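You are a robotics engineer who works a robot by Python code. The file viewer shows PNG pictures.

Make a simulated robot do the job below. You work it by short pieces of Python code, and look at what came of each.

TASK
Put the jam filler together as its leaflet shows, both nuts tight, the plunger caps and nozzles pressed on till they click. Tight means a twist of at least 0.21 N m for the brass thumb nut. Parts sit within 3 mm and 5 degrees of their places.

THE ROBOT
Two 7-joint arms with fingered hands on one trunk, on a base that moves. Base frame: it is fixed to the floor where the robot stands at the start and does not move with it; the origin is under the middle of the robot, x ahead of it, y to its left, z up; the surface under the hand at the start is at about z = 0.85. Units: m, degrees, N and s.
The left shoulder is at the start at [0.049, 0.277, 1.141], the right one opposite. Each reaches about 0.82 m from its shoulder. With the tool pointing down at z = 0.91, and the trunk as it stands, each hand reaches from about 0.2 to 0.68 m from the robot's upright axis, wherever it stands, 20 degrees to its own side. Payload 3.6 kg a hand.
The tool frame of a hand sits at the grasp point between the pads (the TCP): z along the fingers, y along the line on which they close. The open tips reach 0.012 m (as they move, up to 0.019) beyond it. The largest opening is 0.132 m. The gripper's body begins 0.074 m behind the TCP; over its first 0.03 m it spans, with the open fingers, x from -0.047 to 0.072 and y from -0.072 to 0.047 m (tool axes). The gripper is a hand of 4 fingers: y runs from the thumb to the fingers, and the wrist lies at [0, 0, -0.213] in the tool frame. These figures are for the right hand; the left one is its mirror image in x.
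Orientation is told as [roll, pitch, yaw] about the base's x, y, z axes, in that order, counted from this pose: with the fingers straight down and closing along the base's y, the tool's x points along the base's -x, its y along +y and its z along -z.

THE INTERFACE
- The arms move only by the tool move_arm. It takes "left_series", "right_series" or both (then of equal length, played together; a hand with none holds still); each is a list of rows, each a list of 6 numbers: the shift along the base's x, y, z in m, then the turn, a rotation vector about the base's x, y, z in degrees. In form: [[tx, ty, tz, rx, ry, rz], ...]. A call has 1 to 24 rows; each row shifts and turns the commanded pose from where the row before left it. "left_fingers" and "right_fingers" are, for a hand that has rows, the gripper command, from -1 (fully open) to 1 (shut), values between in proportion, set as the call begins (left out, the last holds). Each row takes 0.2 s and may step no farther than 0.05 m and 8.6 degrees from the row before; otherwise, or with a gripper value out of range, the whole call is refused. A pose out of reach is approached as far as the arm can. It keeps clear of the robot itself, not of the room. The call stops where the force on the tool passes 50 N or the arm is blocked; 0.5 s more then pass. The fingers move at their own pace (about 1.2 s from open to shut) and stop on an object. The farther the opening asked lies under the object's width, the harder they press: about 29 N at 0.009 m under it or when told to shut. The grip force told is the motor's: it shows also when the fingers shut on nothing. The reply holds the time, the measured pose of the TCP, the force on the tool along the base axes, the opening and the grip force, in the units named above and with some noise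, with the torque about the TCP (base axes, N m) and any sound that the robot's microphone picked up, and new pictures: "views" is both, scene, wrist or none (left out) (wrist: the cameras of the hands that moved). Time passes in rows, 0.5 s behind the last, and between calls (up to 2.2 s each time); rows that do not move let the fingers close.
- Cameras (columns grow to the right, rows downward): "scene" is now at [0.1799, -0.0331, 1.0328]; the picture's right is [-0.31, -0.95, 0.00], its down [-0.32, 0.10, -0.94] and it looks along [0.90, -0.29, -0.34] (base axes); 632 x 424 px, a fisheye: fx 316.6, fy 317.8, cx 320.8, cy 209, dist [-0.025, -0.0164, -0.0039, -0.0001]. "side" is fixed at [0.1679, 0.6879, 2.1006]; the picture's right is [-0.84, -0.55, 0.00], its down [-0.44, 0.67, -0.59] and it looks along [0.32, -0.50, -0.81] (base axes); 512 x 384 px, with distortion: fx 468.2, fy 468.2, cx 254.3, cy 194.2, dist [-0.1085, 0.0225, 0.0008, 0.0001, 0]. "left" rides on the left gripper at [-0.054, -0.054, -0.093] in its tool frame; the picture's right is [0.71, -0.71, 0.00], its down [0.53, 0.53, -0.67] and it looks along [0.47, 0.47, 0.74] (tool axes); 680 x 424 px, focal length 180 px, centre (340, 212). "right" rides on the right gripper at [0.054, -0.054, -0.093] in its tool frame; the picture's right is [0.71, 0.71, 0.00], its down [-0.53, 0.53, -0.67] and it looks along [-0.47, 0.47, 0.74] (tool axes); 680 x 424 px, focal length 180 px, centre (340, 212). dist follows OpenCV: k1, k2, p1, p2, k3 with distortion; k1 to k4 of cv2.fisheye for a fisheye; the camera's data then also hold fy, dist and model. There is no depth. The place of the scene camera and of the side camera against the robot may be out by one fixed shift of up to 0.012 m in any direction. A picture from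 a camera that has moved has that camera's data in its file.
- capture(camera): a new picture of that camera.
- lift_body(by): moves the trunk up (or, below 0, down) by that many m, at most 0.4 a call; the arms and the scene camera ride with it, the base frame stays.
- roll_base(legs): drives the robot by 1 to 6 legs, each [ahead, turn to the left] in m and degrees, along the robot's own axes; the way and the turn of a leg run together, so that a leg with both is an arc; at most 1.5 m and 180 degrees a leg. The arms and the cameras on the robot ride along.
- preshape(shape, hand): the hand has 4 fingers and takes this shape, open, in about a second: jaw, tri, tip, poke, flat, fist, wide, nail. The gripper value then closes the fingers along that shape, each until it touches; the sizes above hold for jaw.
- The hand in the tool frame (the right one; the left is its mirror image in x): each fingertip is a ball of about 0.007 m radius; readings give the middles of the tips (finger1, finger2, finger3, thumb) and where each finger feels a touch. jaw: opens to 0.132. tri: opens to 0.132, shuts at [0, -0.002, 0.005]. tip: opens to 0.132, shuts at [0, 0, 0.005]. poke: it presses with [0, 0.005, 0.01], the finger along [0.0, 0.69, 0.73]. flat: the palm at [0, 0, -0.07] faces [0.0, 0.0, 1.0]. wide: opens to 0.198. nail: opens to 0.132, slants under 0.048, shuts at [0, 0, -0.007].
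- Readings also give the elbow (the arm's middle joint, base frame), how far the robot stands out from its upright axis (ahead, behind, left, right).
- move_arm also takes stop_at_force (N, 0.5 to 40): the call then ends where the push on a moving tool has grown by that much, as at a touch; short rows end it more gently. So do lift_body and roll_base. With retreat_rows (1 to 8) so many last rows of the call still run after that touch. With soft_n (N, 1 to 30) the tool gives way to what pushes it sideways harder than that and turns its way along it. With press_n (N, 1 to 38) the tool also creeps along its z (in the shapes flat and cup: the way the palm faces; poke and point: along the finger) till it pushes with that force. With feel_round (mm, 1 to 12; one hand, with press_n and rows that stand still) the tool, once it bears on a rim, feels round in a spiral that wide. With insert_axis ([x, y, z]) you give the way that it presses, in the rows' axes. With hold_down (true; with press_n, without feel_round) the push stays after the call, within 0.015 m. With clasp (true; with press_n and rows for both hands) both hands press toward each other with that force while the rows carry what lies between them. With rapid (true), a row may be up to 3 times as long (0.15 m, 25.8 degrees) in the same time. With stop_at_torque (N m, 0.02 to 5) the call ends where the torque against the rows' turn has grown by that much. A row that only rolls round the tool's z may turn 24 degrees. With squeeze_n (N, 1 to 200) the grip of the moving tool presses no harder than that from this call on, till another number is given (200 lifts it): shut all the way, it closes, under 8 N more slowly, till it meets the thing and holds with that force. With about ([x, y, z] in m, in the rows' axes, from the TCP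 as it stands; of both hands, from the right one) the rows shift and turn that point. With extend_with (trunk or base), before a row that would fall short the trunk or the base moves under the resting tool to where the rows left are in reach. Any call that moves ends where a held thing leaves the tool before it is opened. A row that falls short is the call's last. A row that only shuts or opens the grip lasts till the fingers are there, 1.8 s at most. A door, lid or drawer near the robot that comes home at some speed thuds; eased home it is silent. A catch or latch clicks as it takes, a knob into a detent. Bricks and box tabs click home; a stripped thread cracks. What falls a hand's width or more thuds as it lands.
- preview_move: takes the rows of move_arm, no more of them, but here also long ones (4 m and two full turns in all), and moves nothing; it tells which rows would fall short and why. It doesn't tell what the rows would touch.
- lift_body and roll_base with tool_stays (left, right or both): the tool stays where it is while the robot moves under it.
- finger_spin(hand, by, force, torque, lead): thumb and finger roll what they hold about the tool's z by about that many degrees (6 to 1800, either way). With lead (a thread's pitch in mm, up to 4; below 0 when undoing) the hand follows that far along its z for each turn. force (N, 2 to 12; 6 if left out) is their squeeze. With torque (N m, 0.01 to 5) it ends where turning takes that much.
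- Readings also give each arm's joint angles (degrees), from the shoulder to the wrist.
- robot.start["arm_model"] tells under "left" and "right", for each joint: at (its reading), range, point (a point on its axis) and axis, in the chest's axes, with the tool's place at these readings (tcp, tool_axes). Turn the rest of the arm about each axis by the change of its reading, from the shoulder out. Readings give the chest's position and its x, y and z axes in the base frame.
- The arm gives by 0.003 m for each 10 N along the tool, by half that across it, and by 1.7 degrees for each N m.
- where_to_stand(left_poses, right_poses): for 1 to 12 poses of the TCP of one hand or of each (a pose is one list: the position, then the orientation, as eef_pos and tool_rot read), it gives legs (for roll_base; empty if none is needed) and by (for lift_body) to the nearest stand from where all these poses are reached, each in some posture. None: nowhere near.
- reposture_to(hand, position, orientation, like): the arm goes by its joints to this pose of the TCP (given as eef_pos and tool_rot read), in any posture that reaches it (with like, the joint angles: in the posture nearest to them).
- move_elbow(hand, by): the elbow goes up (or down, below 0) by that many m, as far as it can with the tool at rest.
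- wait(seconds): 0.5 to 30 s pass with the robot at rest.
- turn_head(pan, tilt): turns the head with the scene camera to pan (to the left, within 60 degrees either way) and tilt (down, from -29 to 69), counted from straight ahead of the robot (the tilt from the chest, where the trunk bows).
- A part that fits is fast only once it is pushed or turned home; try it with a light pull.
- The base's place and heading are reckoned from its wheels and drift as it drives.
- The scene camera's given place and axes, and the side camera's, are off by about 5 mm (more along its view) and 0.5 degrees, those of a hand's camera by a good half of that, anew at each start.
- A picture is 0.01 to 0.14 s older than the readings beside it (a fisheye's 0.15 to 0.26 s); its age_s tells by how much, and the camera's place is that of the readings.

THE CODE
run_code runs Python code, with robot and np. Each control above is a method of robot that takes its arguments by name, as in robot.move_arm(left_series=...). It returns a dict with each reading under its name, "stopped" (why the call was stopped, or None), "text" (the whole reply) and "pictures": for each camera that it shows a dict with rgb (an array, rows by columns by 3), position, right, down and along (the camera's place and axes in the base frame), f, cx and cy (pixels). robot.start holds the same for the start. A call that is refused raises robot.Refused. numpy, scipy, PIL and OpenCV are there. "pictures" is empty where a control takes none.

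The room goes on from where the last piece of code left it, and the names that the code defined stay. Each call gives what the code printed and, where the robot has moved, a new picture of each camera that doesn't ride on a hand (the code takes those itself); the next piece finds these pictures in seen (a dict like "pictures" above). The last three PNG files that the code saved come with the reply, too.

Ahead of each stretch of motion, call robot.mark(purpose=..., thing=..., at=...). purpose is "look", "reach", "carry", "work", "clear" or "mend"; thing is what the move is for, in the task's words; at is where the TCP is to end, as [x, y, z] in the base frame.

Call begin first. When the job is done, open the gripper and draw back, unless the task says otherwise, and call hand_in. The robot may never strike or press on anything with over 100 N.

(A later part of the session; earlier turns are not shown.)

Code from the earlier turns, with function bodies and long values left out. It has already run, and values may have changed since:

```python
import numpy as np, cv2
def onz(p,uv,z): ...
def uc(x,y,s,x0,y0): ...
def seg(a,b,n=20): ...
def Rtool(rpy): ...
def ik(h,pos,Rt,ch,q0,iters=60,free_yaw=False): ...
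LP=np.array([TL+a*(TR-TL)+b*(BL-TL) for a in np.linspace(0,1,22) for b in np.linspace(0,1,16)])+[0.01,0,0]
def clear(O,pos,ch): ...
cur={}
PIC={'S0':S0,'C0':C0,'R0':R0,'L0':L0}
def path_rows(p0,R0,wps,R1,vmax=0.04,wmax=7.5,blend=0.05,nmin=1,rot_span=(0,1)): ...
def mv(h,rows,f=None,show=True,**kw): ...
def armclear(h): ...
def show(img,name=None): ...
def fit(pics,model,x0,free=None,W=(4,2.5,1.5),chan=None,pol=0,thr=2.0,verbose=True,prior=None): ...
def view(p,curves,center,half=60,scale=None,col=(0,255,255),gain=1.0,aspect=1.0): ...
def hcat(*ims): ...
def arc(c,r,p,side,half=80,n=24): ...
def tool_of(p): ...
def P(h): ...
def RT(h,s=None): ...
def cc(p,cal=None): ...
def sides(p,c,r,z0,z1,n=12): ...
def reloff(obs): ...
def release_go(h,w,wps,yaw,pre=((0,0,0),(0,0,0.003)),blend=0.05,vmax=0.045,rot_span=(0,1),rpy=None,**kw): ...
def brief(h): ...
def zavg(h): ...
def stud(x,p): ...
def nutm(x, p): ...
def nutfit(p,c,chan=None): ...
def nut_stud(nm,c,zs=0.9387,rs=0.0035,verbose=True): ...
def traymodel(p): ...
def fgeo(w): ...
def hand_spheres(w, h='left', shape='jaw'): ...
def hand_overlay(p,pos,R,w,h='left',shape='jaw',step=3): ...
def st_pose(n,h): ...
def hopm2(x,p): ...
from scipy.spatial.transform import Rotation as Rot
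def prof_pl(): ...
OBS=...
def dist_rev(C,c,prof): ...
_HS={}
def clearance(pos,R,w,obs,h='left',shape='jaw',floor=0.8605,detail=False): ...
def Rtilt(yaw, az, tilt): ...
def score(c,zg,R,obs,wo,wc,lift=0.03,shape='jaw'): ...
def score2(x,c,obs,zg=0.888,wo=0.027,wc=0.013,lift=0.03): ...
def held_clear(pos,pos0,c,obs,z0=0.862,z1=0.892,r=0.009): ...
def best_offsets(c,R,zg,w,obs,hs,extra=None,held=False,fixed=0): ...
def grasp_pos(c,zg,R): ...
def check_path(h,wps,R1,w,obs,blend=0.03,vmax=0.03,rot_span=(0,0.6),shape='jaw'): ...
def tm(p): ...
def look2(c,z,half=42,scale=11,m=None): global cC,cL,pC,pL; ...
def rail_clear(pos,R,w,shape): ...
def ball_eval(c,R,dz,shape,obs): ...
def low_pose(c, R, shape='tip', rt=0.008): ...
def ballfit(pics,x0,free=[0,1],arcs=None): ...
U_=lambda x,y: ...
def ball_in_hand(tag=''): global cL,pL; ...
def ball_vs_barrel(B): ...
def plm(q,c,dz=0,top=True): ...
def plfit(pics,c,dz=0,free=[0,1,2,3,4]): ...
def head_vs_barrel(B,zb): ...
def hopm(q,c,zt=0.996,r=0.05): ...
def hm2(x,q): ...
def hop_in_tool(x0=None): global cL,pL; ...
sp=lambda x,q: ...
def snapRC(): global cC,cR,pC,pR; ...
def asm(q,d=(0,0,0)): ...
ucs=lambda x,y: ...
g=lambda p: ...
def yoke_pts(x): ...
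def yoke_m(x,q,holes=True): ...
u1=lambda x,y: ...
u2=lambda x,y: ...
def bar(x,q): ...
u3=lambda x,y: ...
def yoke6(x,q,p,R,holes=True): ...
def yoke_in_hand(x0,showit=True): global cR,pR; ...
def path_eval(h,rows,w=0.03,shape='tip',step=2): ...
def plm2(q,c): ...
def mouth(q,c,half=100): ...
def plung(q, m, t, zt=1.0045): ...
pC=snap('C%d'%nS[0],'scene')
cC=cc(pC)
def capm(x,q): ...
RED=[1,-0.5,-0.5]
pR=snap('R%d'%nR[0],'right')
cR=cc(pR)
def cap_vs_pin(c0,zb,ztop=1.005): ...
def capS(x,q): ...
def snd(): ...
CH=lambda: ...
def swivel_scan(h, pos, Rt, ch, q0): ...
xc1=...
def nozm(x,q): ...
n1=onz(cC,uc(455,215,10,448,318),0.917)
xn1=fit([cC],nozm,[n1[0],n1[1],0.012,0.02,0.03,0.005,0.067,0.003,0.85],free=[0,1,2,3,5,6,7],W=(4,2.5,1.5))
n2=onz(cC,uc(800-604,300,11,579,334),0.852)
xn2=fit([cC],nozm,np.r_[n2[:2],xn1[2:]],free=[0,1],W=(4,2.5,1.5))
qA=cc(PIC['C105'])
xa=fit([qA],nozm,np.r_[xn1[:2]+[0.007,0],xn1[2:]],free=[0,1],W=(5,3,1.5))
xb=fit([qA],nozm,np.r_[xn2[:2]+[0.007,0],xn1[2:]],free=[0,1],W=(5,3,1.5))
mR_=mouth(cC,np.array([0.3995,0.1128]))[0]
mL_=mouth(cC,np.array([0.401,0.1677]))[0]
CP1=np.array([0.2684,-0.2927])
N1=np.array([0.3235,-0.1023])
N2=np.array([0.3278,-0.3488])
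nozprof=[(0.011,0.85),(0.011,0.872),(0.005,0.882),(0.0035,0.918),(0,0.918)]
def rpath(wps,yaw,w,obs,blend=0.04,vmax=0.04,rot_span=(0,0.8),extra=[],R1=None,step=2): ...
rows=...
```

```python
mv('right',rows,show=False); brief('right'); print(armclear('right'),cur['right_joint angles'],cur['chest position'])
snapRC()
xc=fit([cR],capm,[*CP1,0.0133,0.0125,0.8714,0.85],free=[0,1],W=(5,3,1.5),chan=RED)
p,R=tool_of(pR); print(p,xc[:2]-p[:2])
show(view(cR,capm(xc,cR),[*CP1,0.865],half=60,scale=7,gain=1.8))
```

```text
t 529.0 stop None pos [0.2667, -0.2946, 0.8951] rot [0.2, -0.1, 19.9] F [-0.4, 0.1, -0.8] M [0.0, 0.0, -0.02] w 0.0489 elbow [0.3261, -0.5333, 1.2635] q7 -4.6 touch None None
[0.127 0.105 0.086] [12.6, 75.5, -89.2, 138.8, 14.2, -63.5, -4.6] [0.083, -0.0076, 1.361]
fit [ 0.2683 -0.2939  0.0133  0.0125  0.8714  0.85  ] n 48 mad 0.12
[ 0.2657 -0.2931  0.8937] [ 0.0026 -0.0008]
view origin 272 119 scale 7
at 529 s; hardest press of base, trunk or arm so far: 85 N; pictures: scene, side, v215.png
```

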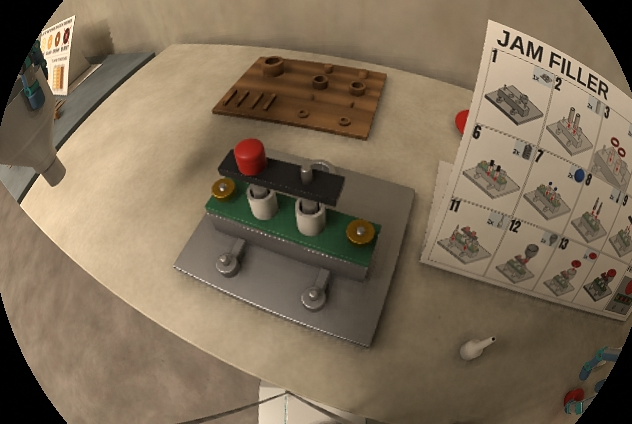

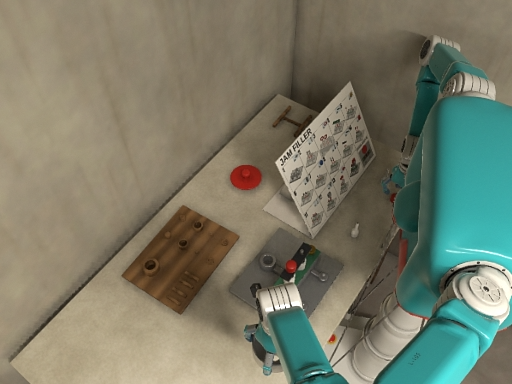

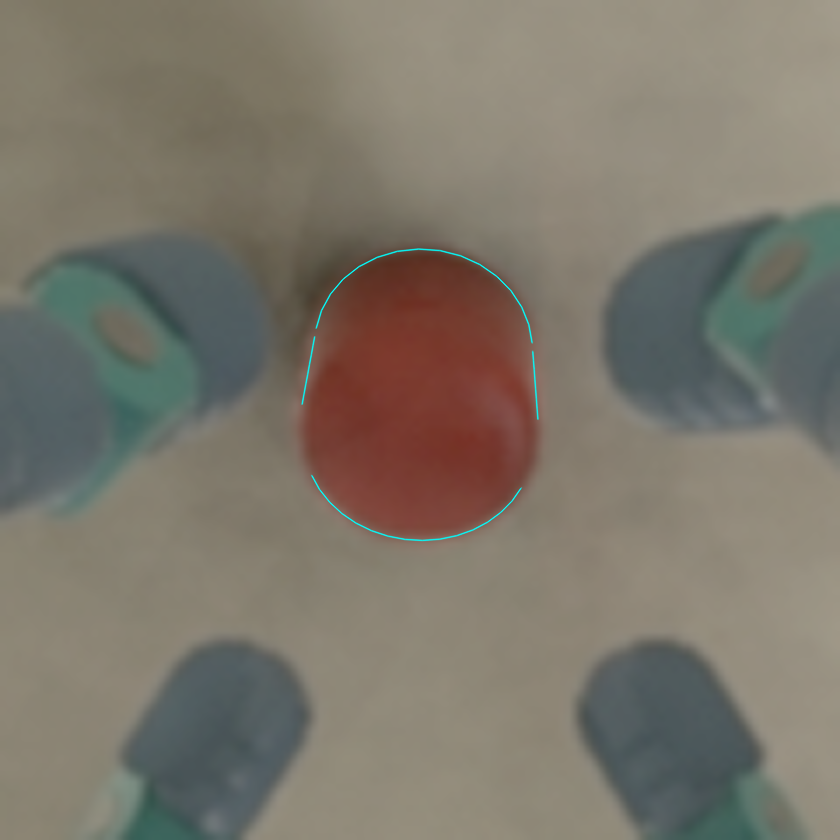

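```python
robot.mark(purpose='reach',thing='second plunger cap',at=[0.2683,-0.2939,0.868])
mv('right',[[0.002,-0.0006,-0.012],[0.0006,-0.0002,-0.009],[0,0,-0.005]],show=False)
mv('right',[[0,0,0]]*4,f=1.0,show=False,squeeze_n=20); brief('right'); print(cur['right_fingertips'],cur['right_grip_force'])
zgC=zavg('right'); print(zgC)
p0=P('right'); tgt=np.array([0.4005,0.1155,1.049])
rows=rpath([[p0[0]+0.003,p0[1]+0.004,0.892],[0.31,-0.24,0.914],[0.385,-0.17,0.964],[0.395,-0.04,1.02],[0.40,0.05,1.058],tgt],42,0.024,['n1','n2'],blend=0.04,rot_span=(0.3,0.9))
```

```text
t 532.4 stop None pos [0.2714, -0.2954, 0.8682] rot [0.2, 0.0, 19.9] F [-0.2, -0.5, 1.0] M [-0.01, 0.0, -0.01] w 0.0221 elbow [0.3227, -0.5279, 1.2464] q7 -5.2 touch [[0.0149, 0.0004, 0.0037], [0.0005, 0.0155, 0.0033], [-0.0106, -0.0002, 0.0032], [-0.0006, -0.0109, 0.0039]] None
[[0.0192, 0.0, 0.0049], [0.0002, 0.0193, 0.0049], [-0.014, 0.0, 0.0042], [0.0006, -0.0148, 0.0042]] 20.0
0.8678346818618425
i x y z err leaf body wall handleaf obst q4 q2 elbow
[0.0, 0.273, -0.291, 0.88, 0.0, 0.114, 0.112, 0.091, 0.103, 0.029, 135.0, 73.0, 0.33, -0.53, 1.25]
[2.0, 0.305, -0.248, 0.911, 0.0, 0.105, 0.069, 0.113, 0.089, 0.039, 139.0, 70.0, 0.36, -0.51, 1.24]
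[4.0, 0.355, -0.198, 0.944, 0.0, 0.082, 0.051, 0.148, 0.066, 0.065, 138.0, 65.0, 0.4, -0.47, 1.24]
[6.0, 0.387, -0.139, 0.977, 0.0, 0.075, 0.07, 0.2, 0.06, 0.066, 135.0, 56.0, 0.44, -0.42, 1.24]
[8.0, 0.393, -0.068, 1.008, 0.0, 0.089, 0.094, 0.274, 0.076, 0.082, 129.0, 44.0, 0.47, -0.35, 1.23]
[10.0, 0.397, 0.003, 1.038, 0.0, 0.092, 0.089, 0.348, 0.097, 0.133, 120.0, 32.0, 0.49, -0.27, 1.24]
[12.0, 0.4, 0.077, 1.054, 0.0, 0.106, 0.094, 0.359, 0.127, 0.194, 107.0, 21.0, 0.49, -0.2, 1.25]
[14.0, 0.4, 0.116, 1.049, 0.0, 0.113, 0.105, 0.359, 0.149, 0.23, 98.0, 14.0, 0.48, -0.16, 1.25]
[14.0, 0.4, 0.116, 1.049, 0.0, 0.113, 0.105, 0.359, 0.149, 0.23, 98.0, 14.0, 0.48, -0.16, 1.25]
min obst 0.028 max q4 139
15 every row is in reach
at 532 s; hardest press of base, trunk or arm so far: 85 N; pictures: scene, side
```

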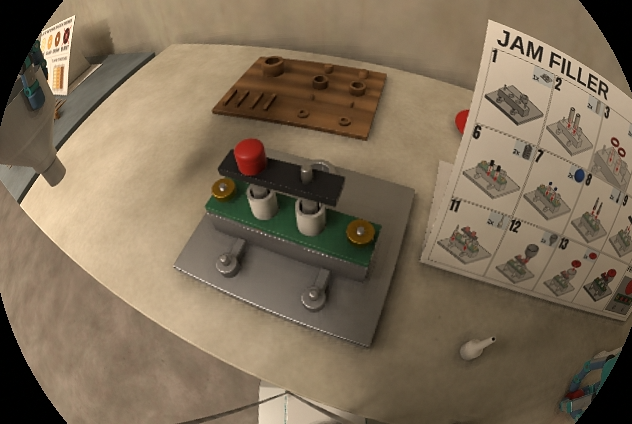

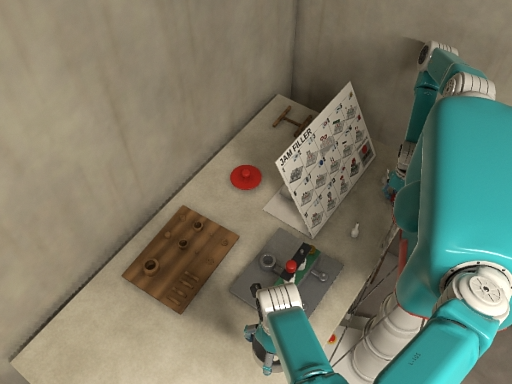

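```python
R1=Rtool([0,0,42]); ct=np.mean(cur['right_touch'],0); tgt=np.array([0.4005,0.1155,1.049])-R1@np.r_[ct[:2],0]; print(tgt)
robot.mark(purpose='carry',thing='second plunger cap',at=[tgt[0],tgt[1],1.008])
rows=path_rows(P('right'),RT('right'),[[p0[0]+0.003,p0[1]+0.004,0.892],[0.31,-0.24,0.914],[0.385,-0.17,0.964],[0.395,-0.04,1.02],[0.403,0.05,1.058],tgt],R1,0.04,8.2,0.04,1,(0.3,0.9))
mv('right',rows,show=False); brief('right'); print(armclear('right'))
snapRC()
def cap_vs_pin(c0,zb,ztop=1.005):
    obs=[]; vs=[]; p,R=tool_of(pR); pc=p+R@np.r_[np.mean(cur['right_touch'],0)[:2],0]; print('cap by touch',pc)
    for q,o in ((cR,np.array([0,0])),(cC,np.array([-0.0005,-0.0005]))):
        pm=lambda x,q: sides(q,x[:2],0.0047,ztop-0.013,ztop-0.002,8)+([arc([x[0],x[1],ztop-0.0008],0.0043,q,-1,70,10)] if q['cam']=='scene' else [arc([x[0],x[1],ztop-0.0008],0.0040,q,1,60,10)])
        m=fit([q],pm,np.array(c0)+o,verbose=False,W=(4,2.5,1.5))
        if q['cam']=='scene': hm=lambda x,q:[arc([x[0],x[1],zb],0.0134,q,1,80,24),arc([x[0],x[1],zb+0.0228],0.013,q,-1,80,24)]+sides(q,x[:2],0.0135,zb+0.002,zb+0.019,8)
        else: hm=lambda x,q:[arc([x[0],x[1],zb],0.0134,q,1,18,8),arc([x[0],x[1],zb+0.0228],0.0135,q,-1,100,36)]
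        h=fit([q],hm,pc[:2]+o,verbose=False,W=(4,2.5,1.5),chan=RED)
        print(q['cam'],'pin',m,'cap',h,'d',m-h)
        obs.append((q,np.r_[m,ztop],np.r_[h,zb+0.01])); vs.append(view(q,pm(m,q)+hm(h,q),[*m,zb-0.003],half=44,scale=10,gain=1.8))
    show(hcat(*vs)); return reloff(obs)
o=cap_vs_pin([0.4005,0.1155],zavg('right')-(zgC-0.85))
```

```text
[0.4021 0.1153 1.049 ]
t 536.0 stop None pos [0.4026, 0.1163, 1.0477] rot [0.1, -0.1, 41.9] F [-0.1, -0.3, -0.3] M [0.01, 0.03, 0.04] w 0.0221 elbow [0.4786, -0.164, 1.2572] q7 -20.7 touch [[0.0148, -0.0001, 0.0045], [0.0, 0.0152, 0.0035], [-0.0114, -0.001, 0.0044], [-0.0011, -0.0113, 0.0041]] None
[0.115 0.106 0.36 ]
cap by touch [0.4002 0.1162 1.0487]
right pin [0.4006 0.1163] cap [0.3979 0.118 ] d [ 0.0027 -0.0018]
view origin 291 139 scale 10
scene pin [0.4007 0.1147] cap [0.3998 0.116 ] d [ 0.0009 -0.0013]
view origin 260 104 scale 10
held - target [-0.0028  0.0004  0.0372] res [2e-05, 3e-05]
at 536 s; hardest press of base, trunk or arm so far: 85 N; pictures: scene, side, v216.png
```

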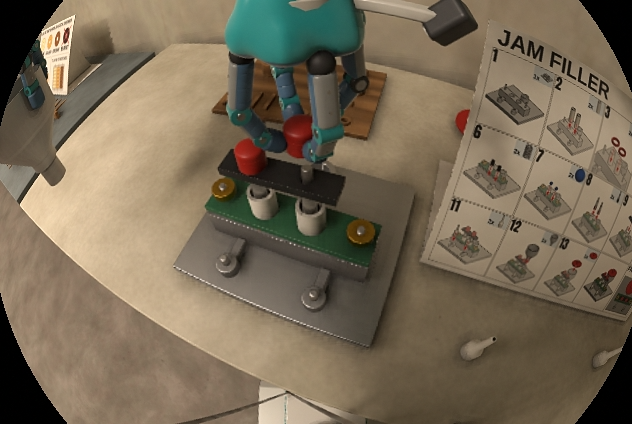

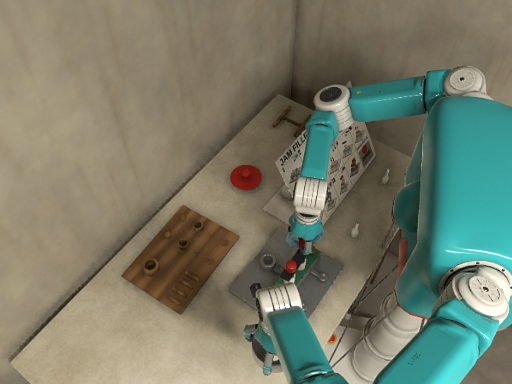

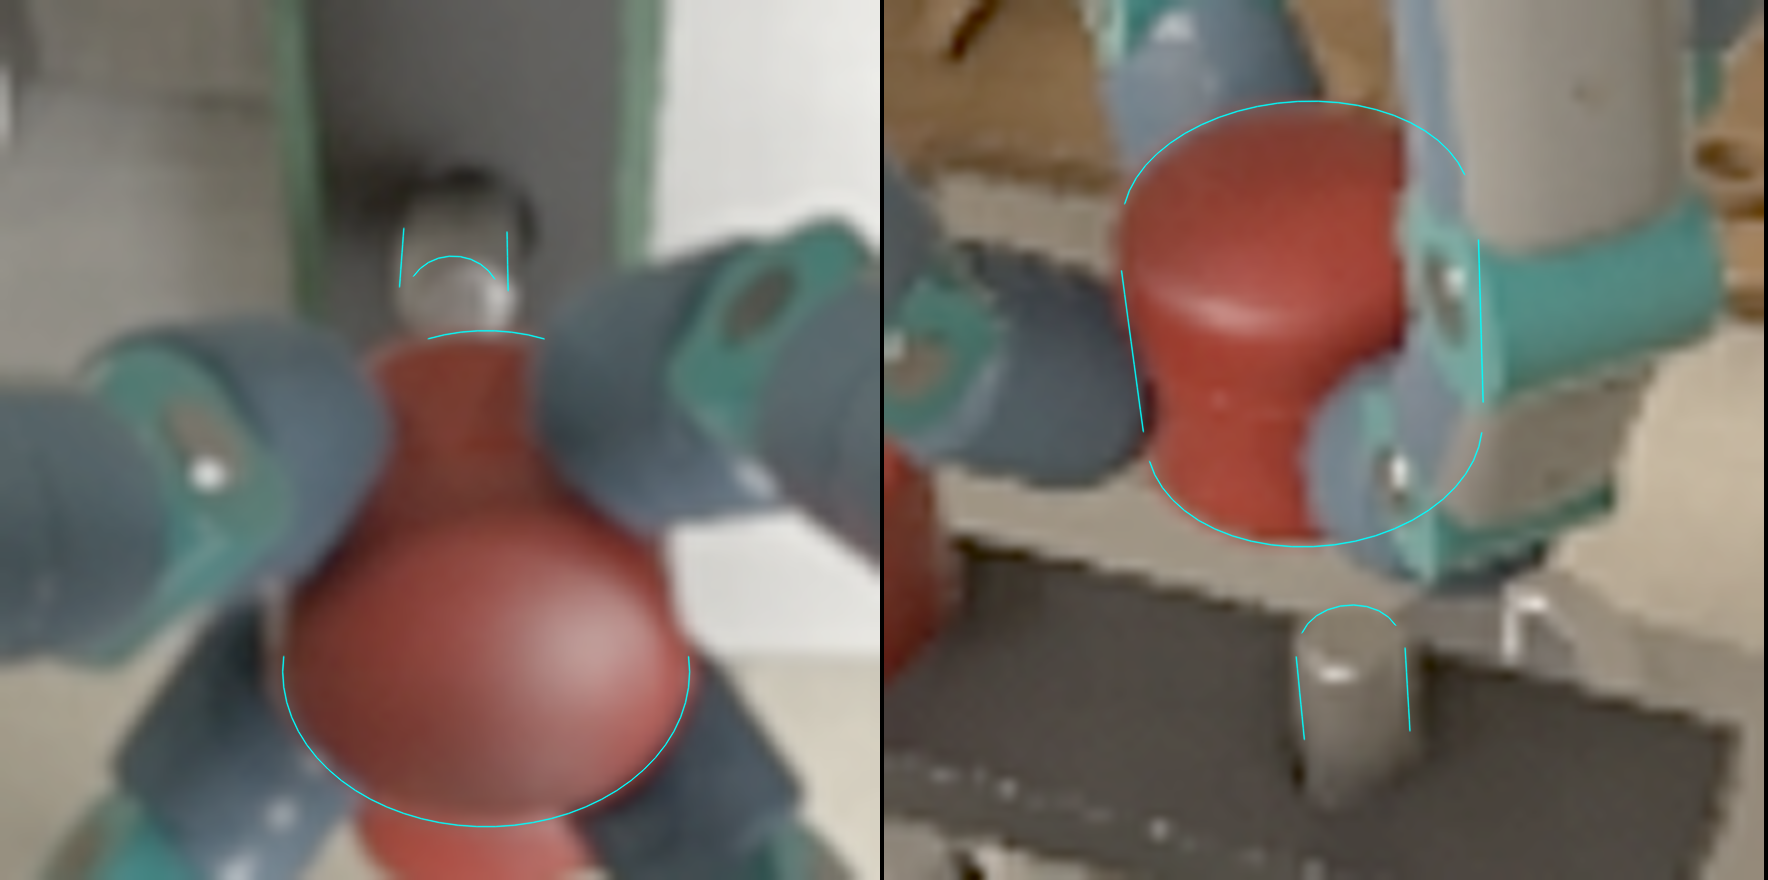

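```python
mv('right',[[0.0017,-0.0004,-0.012],[0.0006,-0.0001,-0.008]],show=False)
robot.mark(purpose='work',thing='second plunger cap',at=[0.4045,0.1157,1.007])
mv('right',[[0,0,-0.002]]*13,show=False,stop_at_force=6); brief('right'); print(snd(),zavg('right'),'cap bottom',zavg('right')-(zgC-0.85),armclear('right'))
snapRC()
show(hcat(view(cR,[],[0.4005,0.1155,1.0],half=55,scale=8,gain=1.8),view(cC,[],[0.4005,0.125,0.99],half=55,scale=8,gain=1.8)))
```

```text
t 540.1 stop stopped in row 13 (right hand): the force on the tool changed by as much as was asked; the commanded pose now lies on the row's line, as far along as the tool got pos [0.4029, 0.1146, 1.0078] rot [0.0, -0.1, 41.9] F [0.3, 0.1, 3.8] M [-0.09, 0.01, 0.0] w 0.0218 elbow [0.47, -0.1665, 1.2414] q7 -22.8 touch [[0.0157, -0.0002, 0.0044], [-0.0002, 0.0152, 0.0039], [-0.0108, -0.0001, 0.0046], [0.0004, -0.0103, 0.0036]] None
['heard: snap'] 1.0077091080339822 cap bottom 0.9898744261721396 [0.105 0.112 0.36 ]
view origin 285 139 scale 8
view origin 241 120 scale 8
at 540 s; hardest press of base, trunk or arm so far: 85 N; pictures: scene, side, v217.png
```

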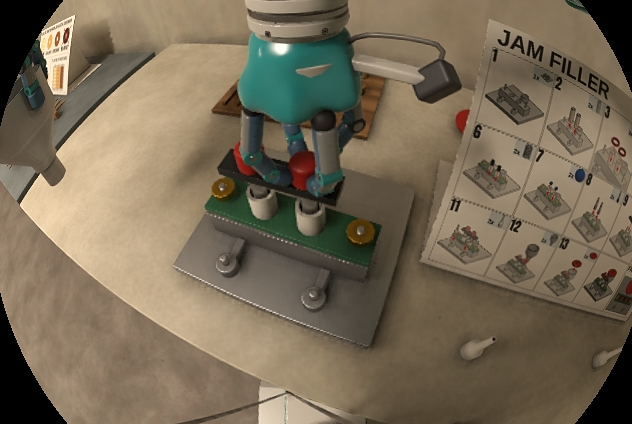

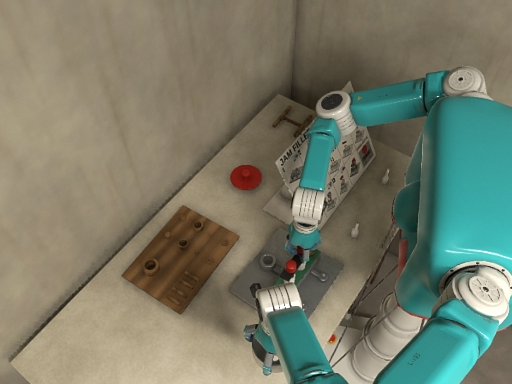

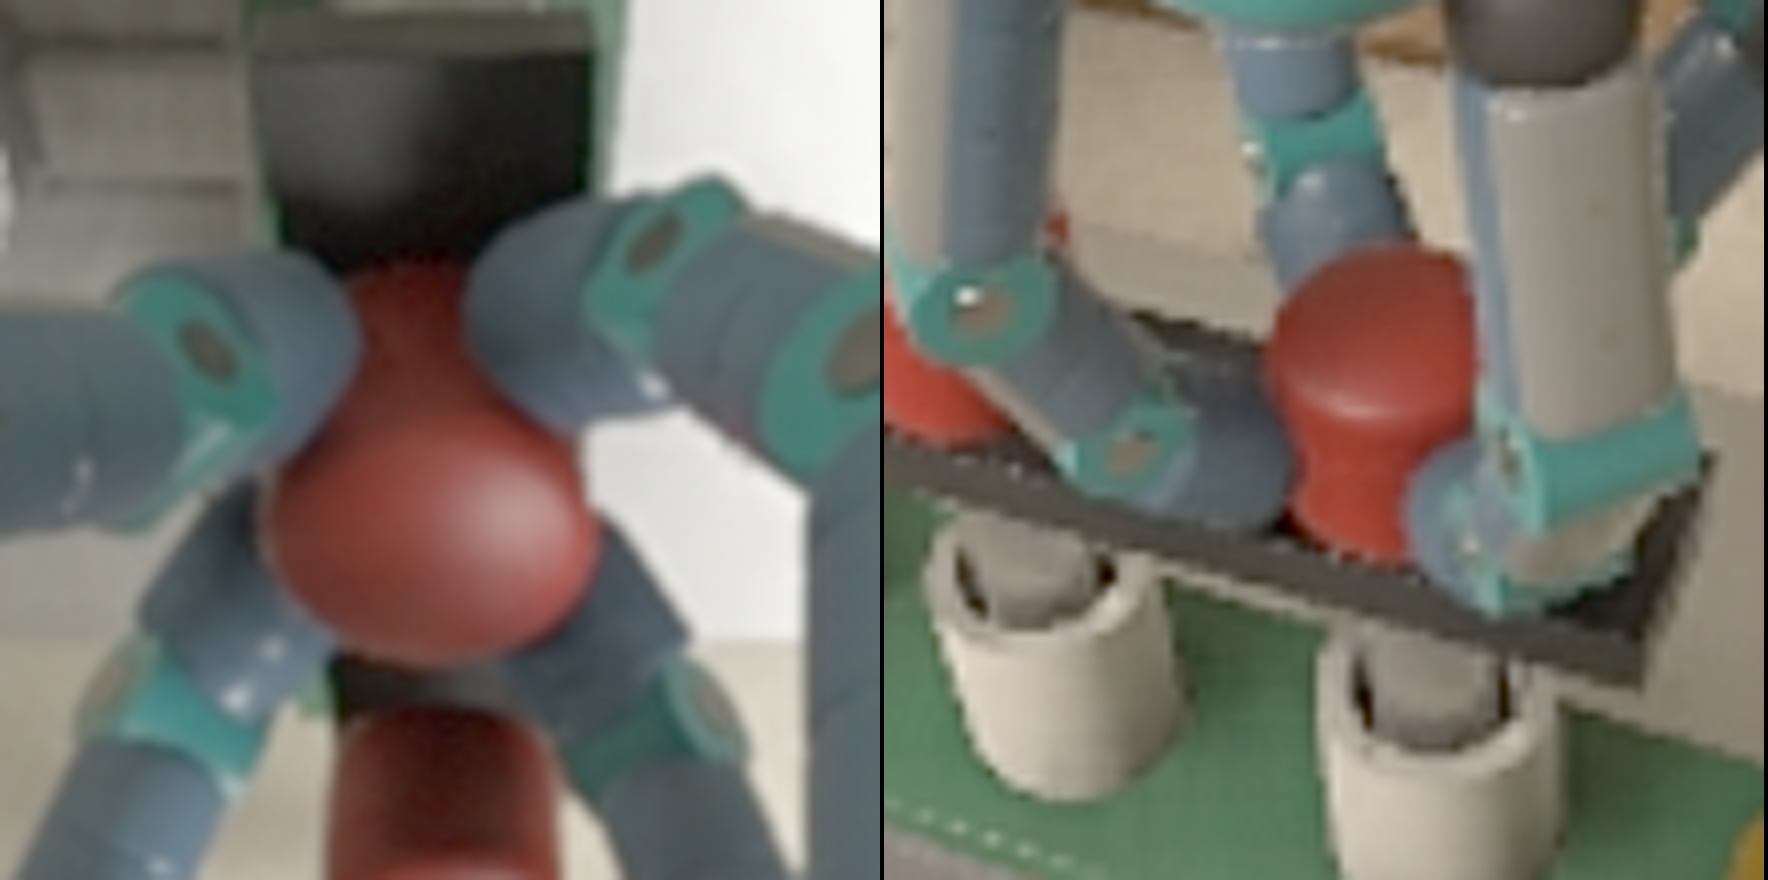

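```python
pC0=pC; zc0=zavg('right')
mv('right',[[0,0,0.0015]]*3+[[0,0,0]]*2,show=False,stop_at_force=14); brief('right'); print(snd(),zavg('right')-zc0)
snapRC()
show(hcat(view(cc(pC0),[],[0.4005,0.13,0.98],half=55,scale=8,gain=1.8),view(cC,[],[0.4005,0.13,0.98],half=55,scale=8,gain=1.8)))
```

```text
t 541.6 stop None pos [0.4052, 0.114, 1.0102] rot [0.0, -0.1, 41.9] F [0.9, 0.2, -1.5] M [-0.07, 0.02, -0.05] w 0.021 elbow [0.4738, -0.1663, 1.2406] q7 -22.8 touch [[0.0142, -0.0004, 0.0047], [0.0, 0.0152, 0.0037], [-0.0111, 0.0001, 0.0053], [0.0005, -0.0112, 0.0042]] None
[] 0.0028267917748945326
view origin 236 126 scale 8
view origin 237 126 scale 8
at 542 s; hardest press of base, trunk or arm so far: 85 N; pictures: scene, side, v218.png
```

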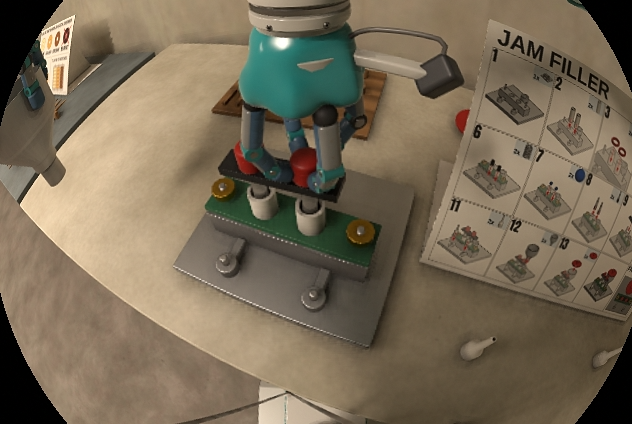

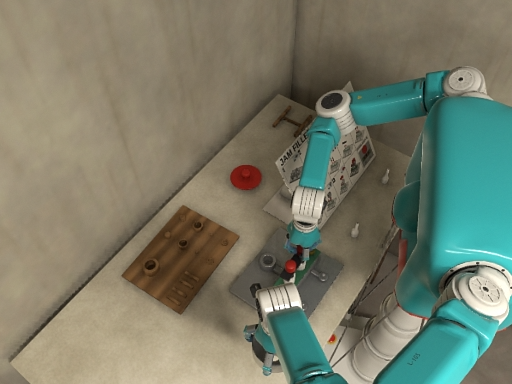

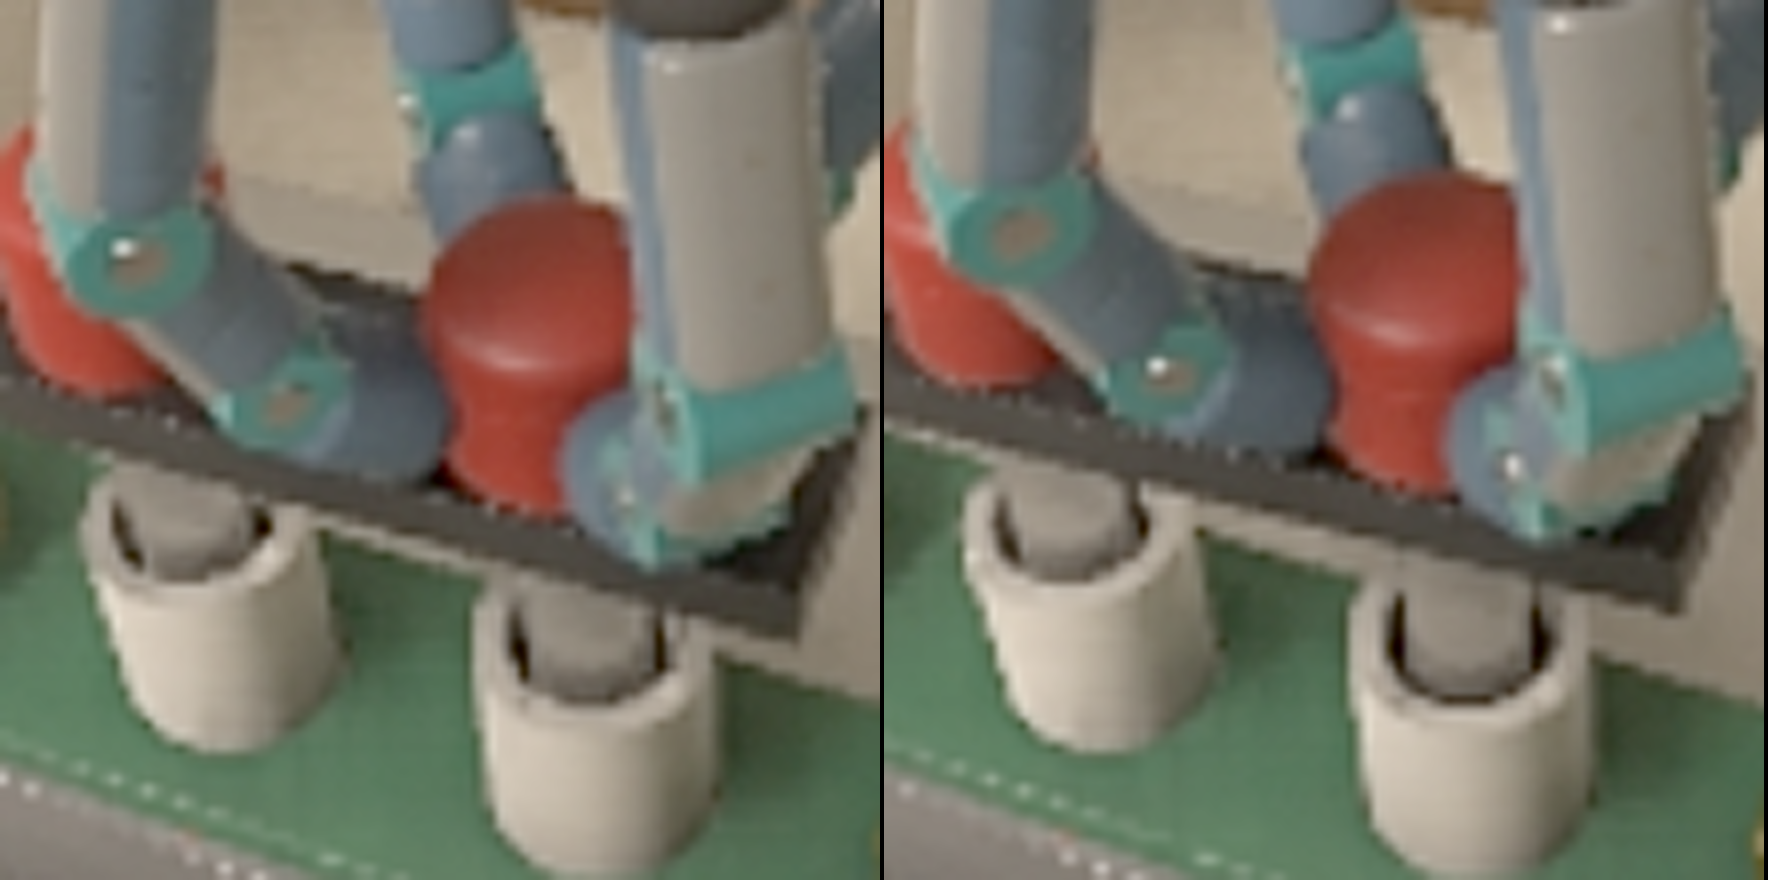

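```python
mv('right',[[-0.0005,0.0005,-0.0015],[0,0,-0.0017]],show=False,stop_at_force=3)
robot.mark(purpose='clear',thing='second plunger cap',at=[0.40,0.105,1.045])
release_go('right',0.044,[[None,None,1.035],[0.401,0.10,1.048]],42,pre=((0,0,0),(0,0,0),(0,0,0.005)),vmax=0.025,blend=0.008,show=False); brief('right')
snapRC()
def pinm(x,q):
    c=x[:2]; zt,zb,rb,rp=x[2:6]
    return sides(q,c,rp,zb+0.003,zt-0.002,6)+[arc([c[0],c[1],zt-0.001],rp-0.0003,q,-1,70,10),arc([c[0],c[1],zb],rp,q,1,60,8),arc([c[0],c[1],zb],rb,q,1,140,36),arc([c[0],c[1],0.864],rb,q,1,75,20)]
PR=fit([cC],pinm,[0.333,0.091,0.893,0.878,0.013,0.005],free=[0,1,2,3,4,5],W=(4,2.5,1.5),thr=1.5)
PL=fit([cC],pinm,[0.339,0.202,0.893,0.878,0.013,0.005],free=[0,1,2,3,4,5],W=(4,2.5,1.5),thr=1.5)
show(hcat(view(cC,pinm(PL,cC),[*PL[:2],0.88],half=26,scale=11,gain=1.5),view(cC,pinm(PR,cC),[*PR[:2],0.88],half=26,scale=11,gain=1.5),view(cR,pinm(PR,cR),[*PR[:2],0.88],half=26,scale=11,gain=1.0)))
def plate_m(x,q):
    c=np.array([x[0],x[1],0.918]); a=np.array([np.cos(x[2]),np.sin(x[2]),0]); b=np.array([a[1],-a[0],0])
    return [seg(c-a*0.09-b*x[3],c+a*0.09-b*x[3],30),seg(c-a*0.09+b*x[3],c+a*0.09+b*x[3],30),seg(c-a*x[4]-b*0.02,c-a*x[4]+b*0.02,8),seg(c+a*x[4]-b*0.02,c+a*x[4]+b*0.02,8)]
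xp=fit([cC],plate_m,[0.4012,0.1424,np.radians(87),0.025,0.10],free=[3,4],W=(5,3,1.5),chan=[-0.5,1,-0.5])
show(view(cC,plate_m(xp,cC),[0.39,0.14,0.92],half=80,scale=6,gain=1.4,aspect=1.5))
```

```text
t 544.8 stop None pos [0.3996, 0.0994, 1.0494] rot [0.1, -0.2, 41.8] F [0.2, 0.4, 0.5] M [-0.01, -0.04, -0.03] w 0.0448 elbow [0.4829, -0.1777, 1.254] q7 -19.7 touch None None
fit [0.334  0.0908 0.8917 0.8783 0.013  0.0037] n 86 mad 0.23
fit [0.34   0.2016 0.8935 0.8798 0.0132 0.0035] n 85 mad 0.2
view origin 199 235 scale 11
view origin 286 270 scale 11
view origin 361 86 scale 11
fit [0.4012 0.1424 1.5184 0.0275 0.1008] n 53 mad 0.31
view origin 164 142 scale 6
at 545 s; hardest press of base, trunk or arm so far: 85 N; pictures: scene, side, v219.png, v220.png
```

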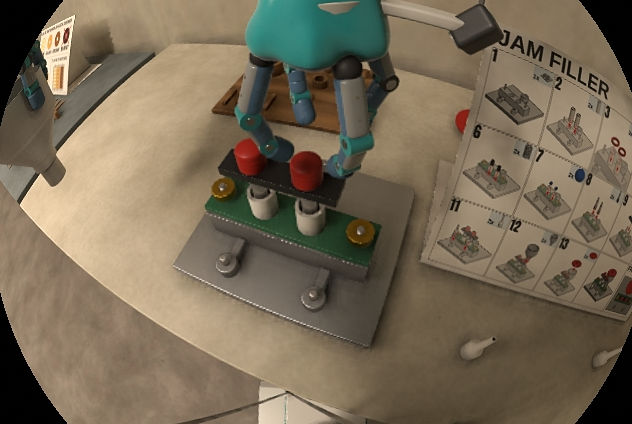

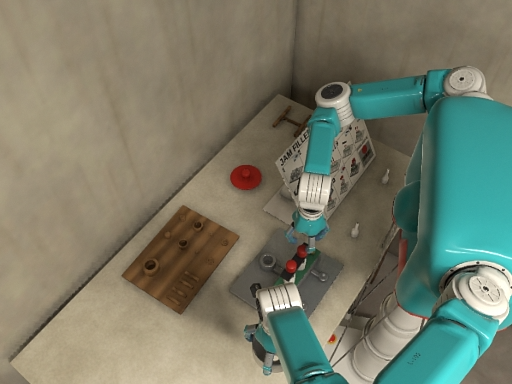

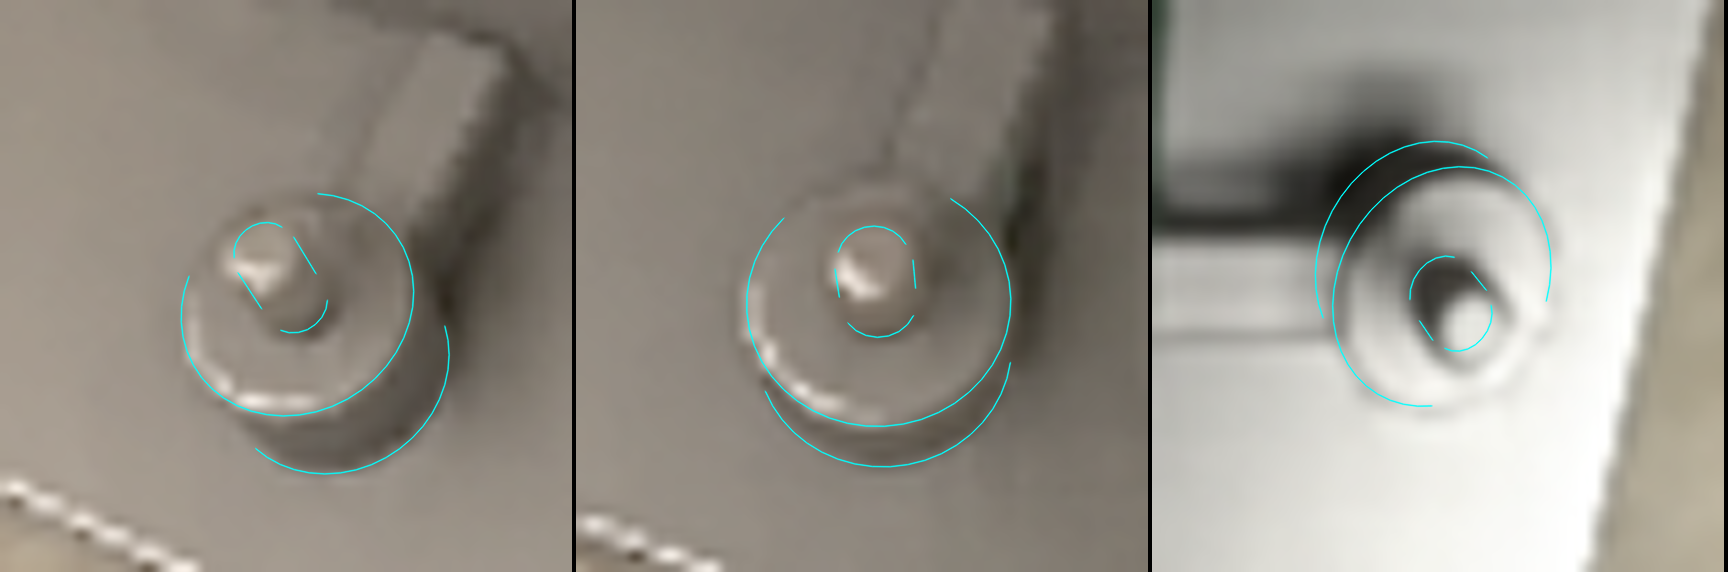

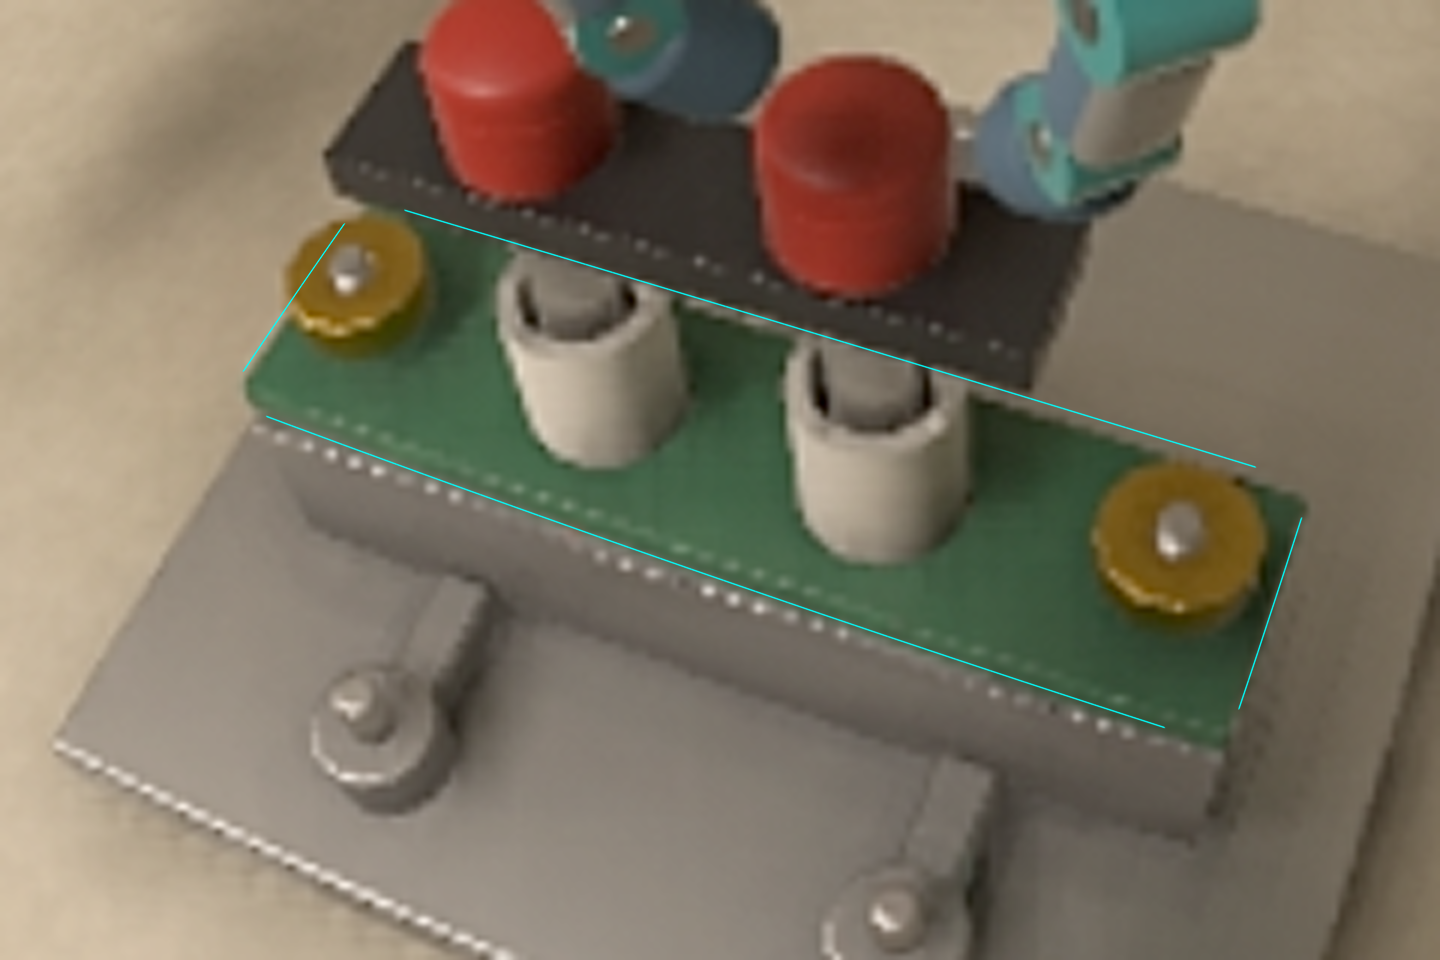

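```python
AC=np.array([0.4012,0.1424]); AA=np.radians(87); ua=np.array([np.cos(AA),np.sin(AA)]); ub=np.array([ua[1],-ua[0]])
BOX={'block':(0.101,0.026,0.863,0.904),'plate':(0.101,0.0245,0.904,0.918),'yoke':(0.061,0.015,0.982,0.991)}
for nm,s in (('R',-1),('L',1)):
    OBS['nut'+nm]=(AC+ua*s*0.082,[(0.016,0.918),(0.016,0.934),(0.004,0.934),(0.004,0.941),(0,0.941)])
    OBS['bar'+nm]=(AC+ua*s*0.0277,[(0.015,0.918),(0.015,0.951),(0.008,0.951),(0.008,0.99),(0.0145,0.99),(0.0145,1.016),(0,1.016)])
OBS['pR']=(PR[:2].copy(),[(0.013,0.863),(0.013,0.879),(0.005,0.879),(0.005,0.894),(0,0.894)]); OBS['pL']=(PL[:2].copy(),OBS['pR'][1])
OBS['nL_on']=(PL[:2].copy(),[(r,z+0.029) for r,z in nozprof]); OBS['nR_on']=(PR[:2].copy(),OBS['nL_on'][1])
_clear0=globals().get('_clear0',clearance)
def clearance(pos,R,w,obs,h='left',shape='jaw',floor=0.8605,detail=False):
    k=(round(w,4),h,shape)
    if k not in _HS: _HS[k]=hand_spheres(w,h,shape)
    S,lab=_HS[k]; C=S[:,:3]@R.T+pos; out={}
    for n in obs:
        if n in BOX:
            a,b,z0,z1=BOX[n]; L_=np.c_[(C[:,:2]-AC)@ua,(C[:,:2]-AC)@ub,C[:,2]-(z0+z1)/2]
            d=np.linalg.norm(np.maximum(np.abs(L_)-[a,b,(z1-z0)/2],0),axis=1)-S[:,3]
        else: d=dist_rev(C,*OBS[n])-S[:,3]
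        i=np.argmin(d); out[n]=(d[i],lab[i])
    d=C[:,2]-S[:,3]-floor; i=np.argmin(d); out['floor']=(d[i],lab[i])
    if detail: return {n:(round(float(v[0])*1000,1),str(v[1])) for n,v in out.items() if v[0]<0.02}
    return min(v[0] for v in out.values())
ASM=['block','plate','yoke','nutR','nutL','barR','barL']
for nm,c in (('R',PR),('L',PL)):
    for w in (0.018,0.034):
        for z in (0.897,0.915,0.935,0.955,0.975):
            print(nm,w,z,clearance(np.r_[c[:2],z],Rtool([0,0,42]),w,ASM,'right',detail=True))
```

```text
R 0.018 0.897 {'block': (7.9, 'f3'), 'plate': (4.6, 'f3'), 'yoke': (10.2, 'palm'), 'nutR': (8.6, 'th'), 'barR': (10.8, 'f3')}
R 0.018 0.915 {'block': (16.5, 'f3'), 'plate': (10.6, 'f3'), 'yoke': (12.8, 'palm'), 'nutR': (13.7, 'th'), 'barR': (10.8, 'f3')}
R 0.018 0.935 {'yoke': (11.8, 'f3'), 'barR': (11.9, 'palm')}
R 0.018 0.955 {'yoke': (10.7, 'f3'), 'barR': (11.4, 'f3')}
R 0.018 0.975 {'yoke': (15.1, 'f3'), 'barR': (11.3, 'f3')}
R 0.034 0.897 {'block': (3.3, 'f3'), 'plate': (0.8, 'f3'), 'yoke': (10.2, 'palm'), 'nutR': (5.4, 'th'), 'barR': (7.3, 'f3')}
R 0.034 0.915 {'block': (12.3, 'f3'), 'plate': (6.0, 'f3'), 'yoke': (12.2, 'f3'), 'nutR': (10.8, 'th'), 'barR': (7.3, 'f3')}
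R 0.034 0.935 {'plate': (16.9, 'f3'), 'yoke': (8.8, 'f3'), 'nutR': (19.9, 'th'), 'barR': (10.7, 'f3')}
R 0.034 0.955 {'yoke': (6.7, 'f3'), 'barR': (7.9, 'f3')}
R 0.034 0.975 {'yoke': (11.3, 'f3'), 'barR': (7.8, 'f3')}
L 0.018 0.897 {'block': (7.7, 'f3'), 'plate': (4.4, 'f3'), 'yoke': (10.1, 'palm'), 'nutL': (9.7, 'f3'), 'barL': (9.3, 'th')}
L 0.018 0.915 {'block': (16.3, 'f3'), 'plate': (10.5, 'f3'), 'yoke': (12.7, 'palm'), 'nutL': (13.1, 'f3'), 'barL': (9.3, 'th')}
L 0.018 0.935 {'yoke': (10.6, 'th'), 'barL': (11.8, 'palm')}
L 0.018 0.955 {'yoke': (9.2, 'th'), 'barL': (9.8, 'th')}
L 0.018 0.975 {'yoke': (16.0, 'th'), 'barL': (9.8, 'th')}
L 0.034 0.897 {'block': (3.2, 'f3'), 'plate': (0.6, 'f3'), 'yoke': (10.1, 'palm'), 'nutL': (6.4, 'f3'), 'barL': (5.9, 'th')}
L 0.034 0.915 {'block': (12.2, 'f3'), 'plate': (5.8, 'f3'), 'yoke': (11.5, 'th'), 'nutL': (9.6, 'f3'), 'barL': (5.9, 'th')}
L 0.034 0.935 {'plate': (16.8, 'f3'), 'yoke': (7.3, 'th'), 'nutL': (15.2, 'f3'), 'barL': (9.6, 'th')}
L 0.034 0.955 {'yoke': (5.2, 'th'), 'barL': (6.4, 'th')}
L 0.034 0.975 {'yoke': (12.8, 'th'), 'barL': (6.4, 'th')}
at 545 s; hardest press of base, trunk or arm so far: 85 N; pictures: none, as the robot has not moved
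```

```python
rows=rpath([[0.385,0.03,1.035],[0.34,-0.075,0.968],[N1[0],N1[1],0.948],[N1[0],N1[1],0.925]],42,0.045,ASM+['n1'],blend=0.025,vmax=0.035,extra=[[0,0,-0.028,0,0,0]]*2,step=1)
```

```text
i x y z err leaf body wall handleaf obst q4 q2 elbow
[0.0, 0.399, 0.09, 1.047, 0.0, 0.107, 0.096, 0.36, 0.127, 0.018, 104.0, 19.0, 0.48, -0.19, 1.25]
[1.0, 0.394, 0.069, 1.043, 0.0, 0.102, 0.087, 0.36, 0.117, 0.017, 109.0, 22.0, 0.49, -0.2, 1.25]
[2.0, 0.386, 0.038, 1.036, 0.0, 0.095, 0.077, 0.359, 0.106, 0.025, 115.0, 26.0, 0.49, -0.23, 1.24]
[3.0, 0.376, 0.01, 1.022, 0.0, 0.089, 0.071, 0.359, 0.1, 0.041, 120.0, 30.0, 0.49, -0.26, 1.23]
[4.0, 0.365, -0.016, 1.006, 0.0, 0.084, 0.071, 0.338, 0.099, 0.056, 125.0, 33.0, 0.48, -0.28, 1.23]
[5.0, 0.354, -0.042, 0.989, 0.0, 0.082, 0.067, 0.314, 0.099, 0.067, 128.0, 36.0, 0.47, -0.31, 1.22]
[6.0, 0.343, -0.068, 0.972, 0.0, 0.084, 0.049, 0.291, 0.099, 0.042, 131.0, 40.0, 0.46, -0.33, 1.21]
[7.0, 0.329, -0.093, 0.955, 0.0, 0.087, 0.032, 0.268, 0.1, 0.026, 133.0, 42.0, 0.45, -0.35, 1.2]
[8.0, 0.324, -0.102, 0.936, 0.0, 0.089, 0.032, 0.26, 0.094, 0.02, 132.0, 43.0, 0.45, -0.36, 1.2]
[9.0, 0.323, -0.102, 0.925, 0.0, 0.09, 0.037, 0.259, 0.089, 0.017, 130.0, 43.0, 0.44, -0.36, 1.19]
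[10.0, 0.323, -0.102, 0.897, 0.0, 0.09, 0.052, 0.26, 0.075, 0.016, 125.0, 42.0, 0.43, -0.36, 1.18]
[11.0, 0.323, -0.102, 0.869, 0.0, 0.076, 0.07, 0.262, 0.066, 0.01, 120.0, 40.0, 0.43, -0.36, 1.17]
[11.0, 0.323, -0.102, 0.869, 0.0, 0.076, 0.07, 0.262, 0.066, 0.01, 120.0, 40.0, 0.43, -0.36, 1.17]
min obst 0.01 max q4 133
10 every row is in reach
at 545 s; hardest press of base, trunk or arm so far: 85 N; pictures: scene, side
```

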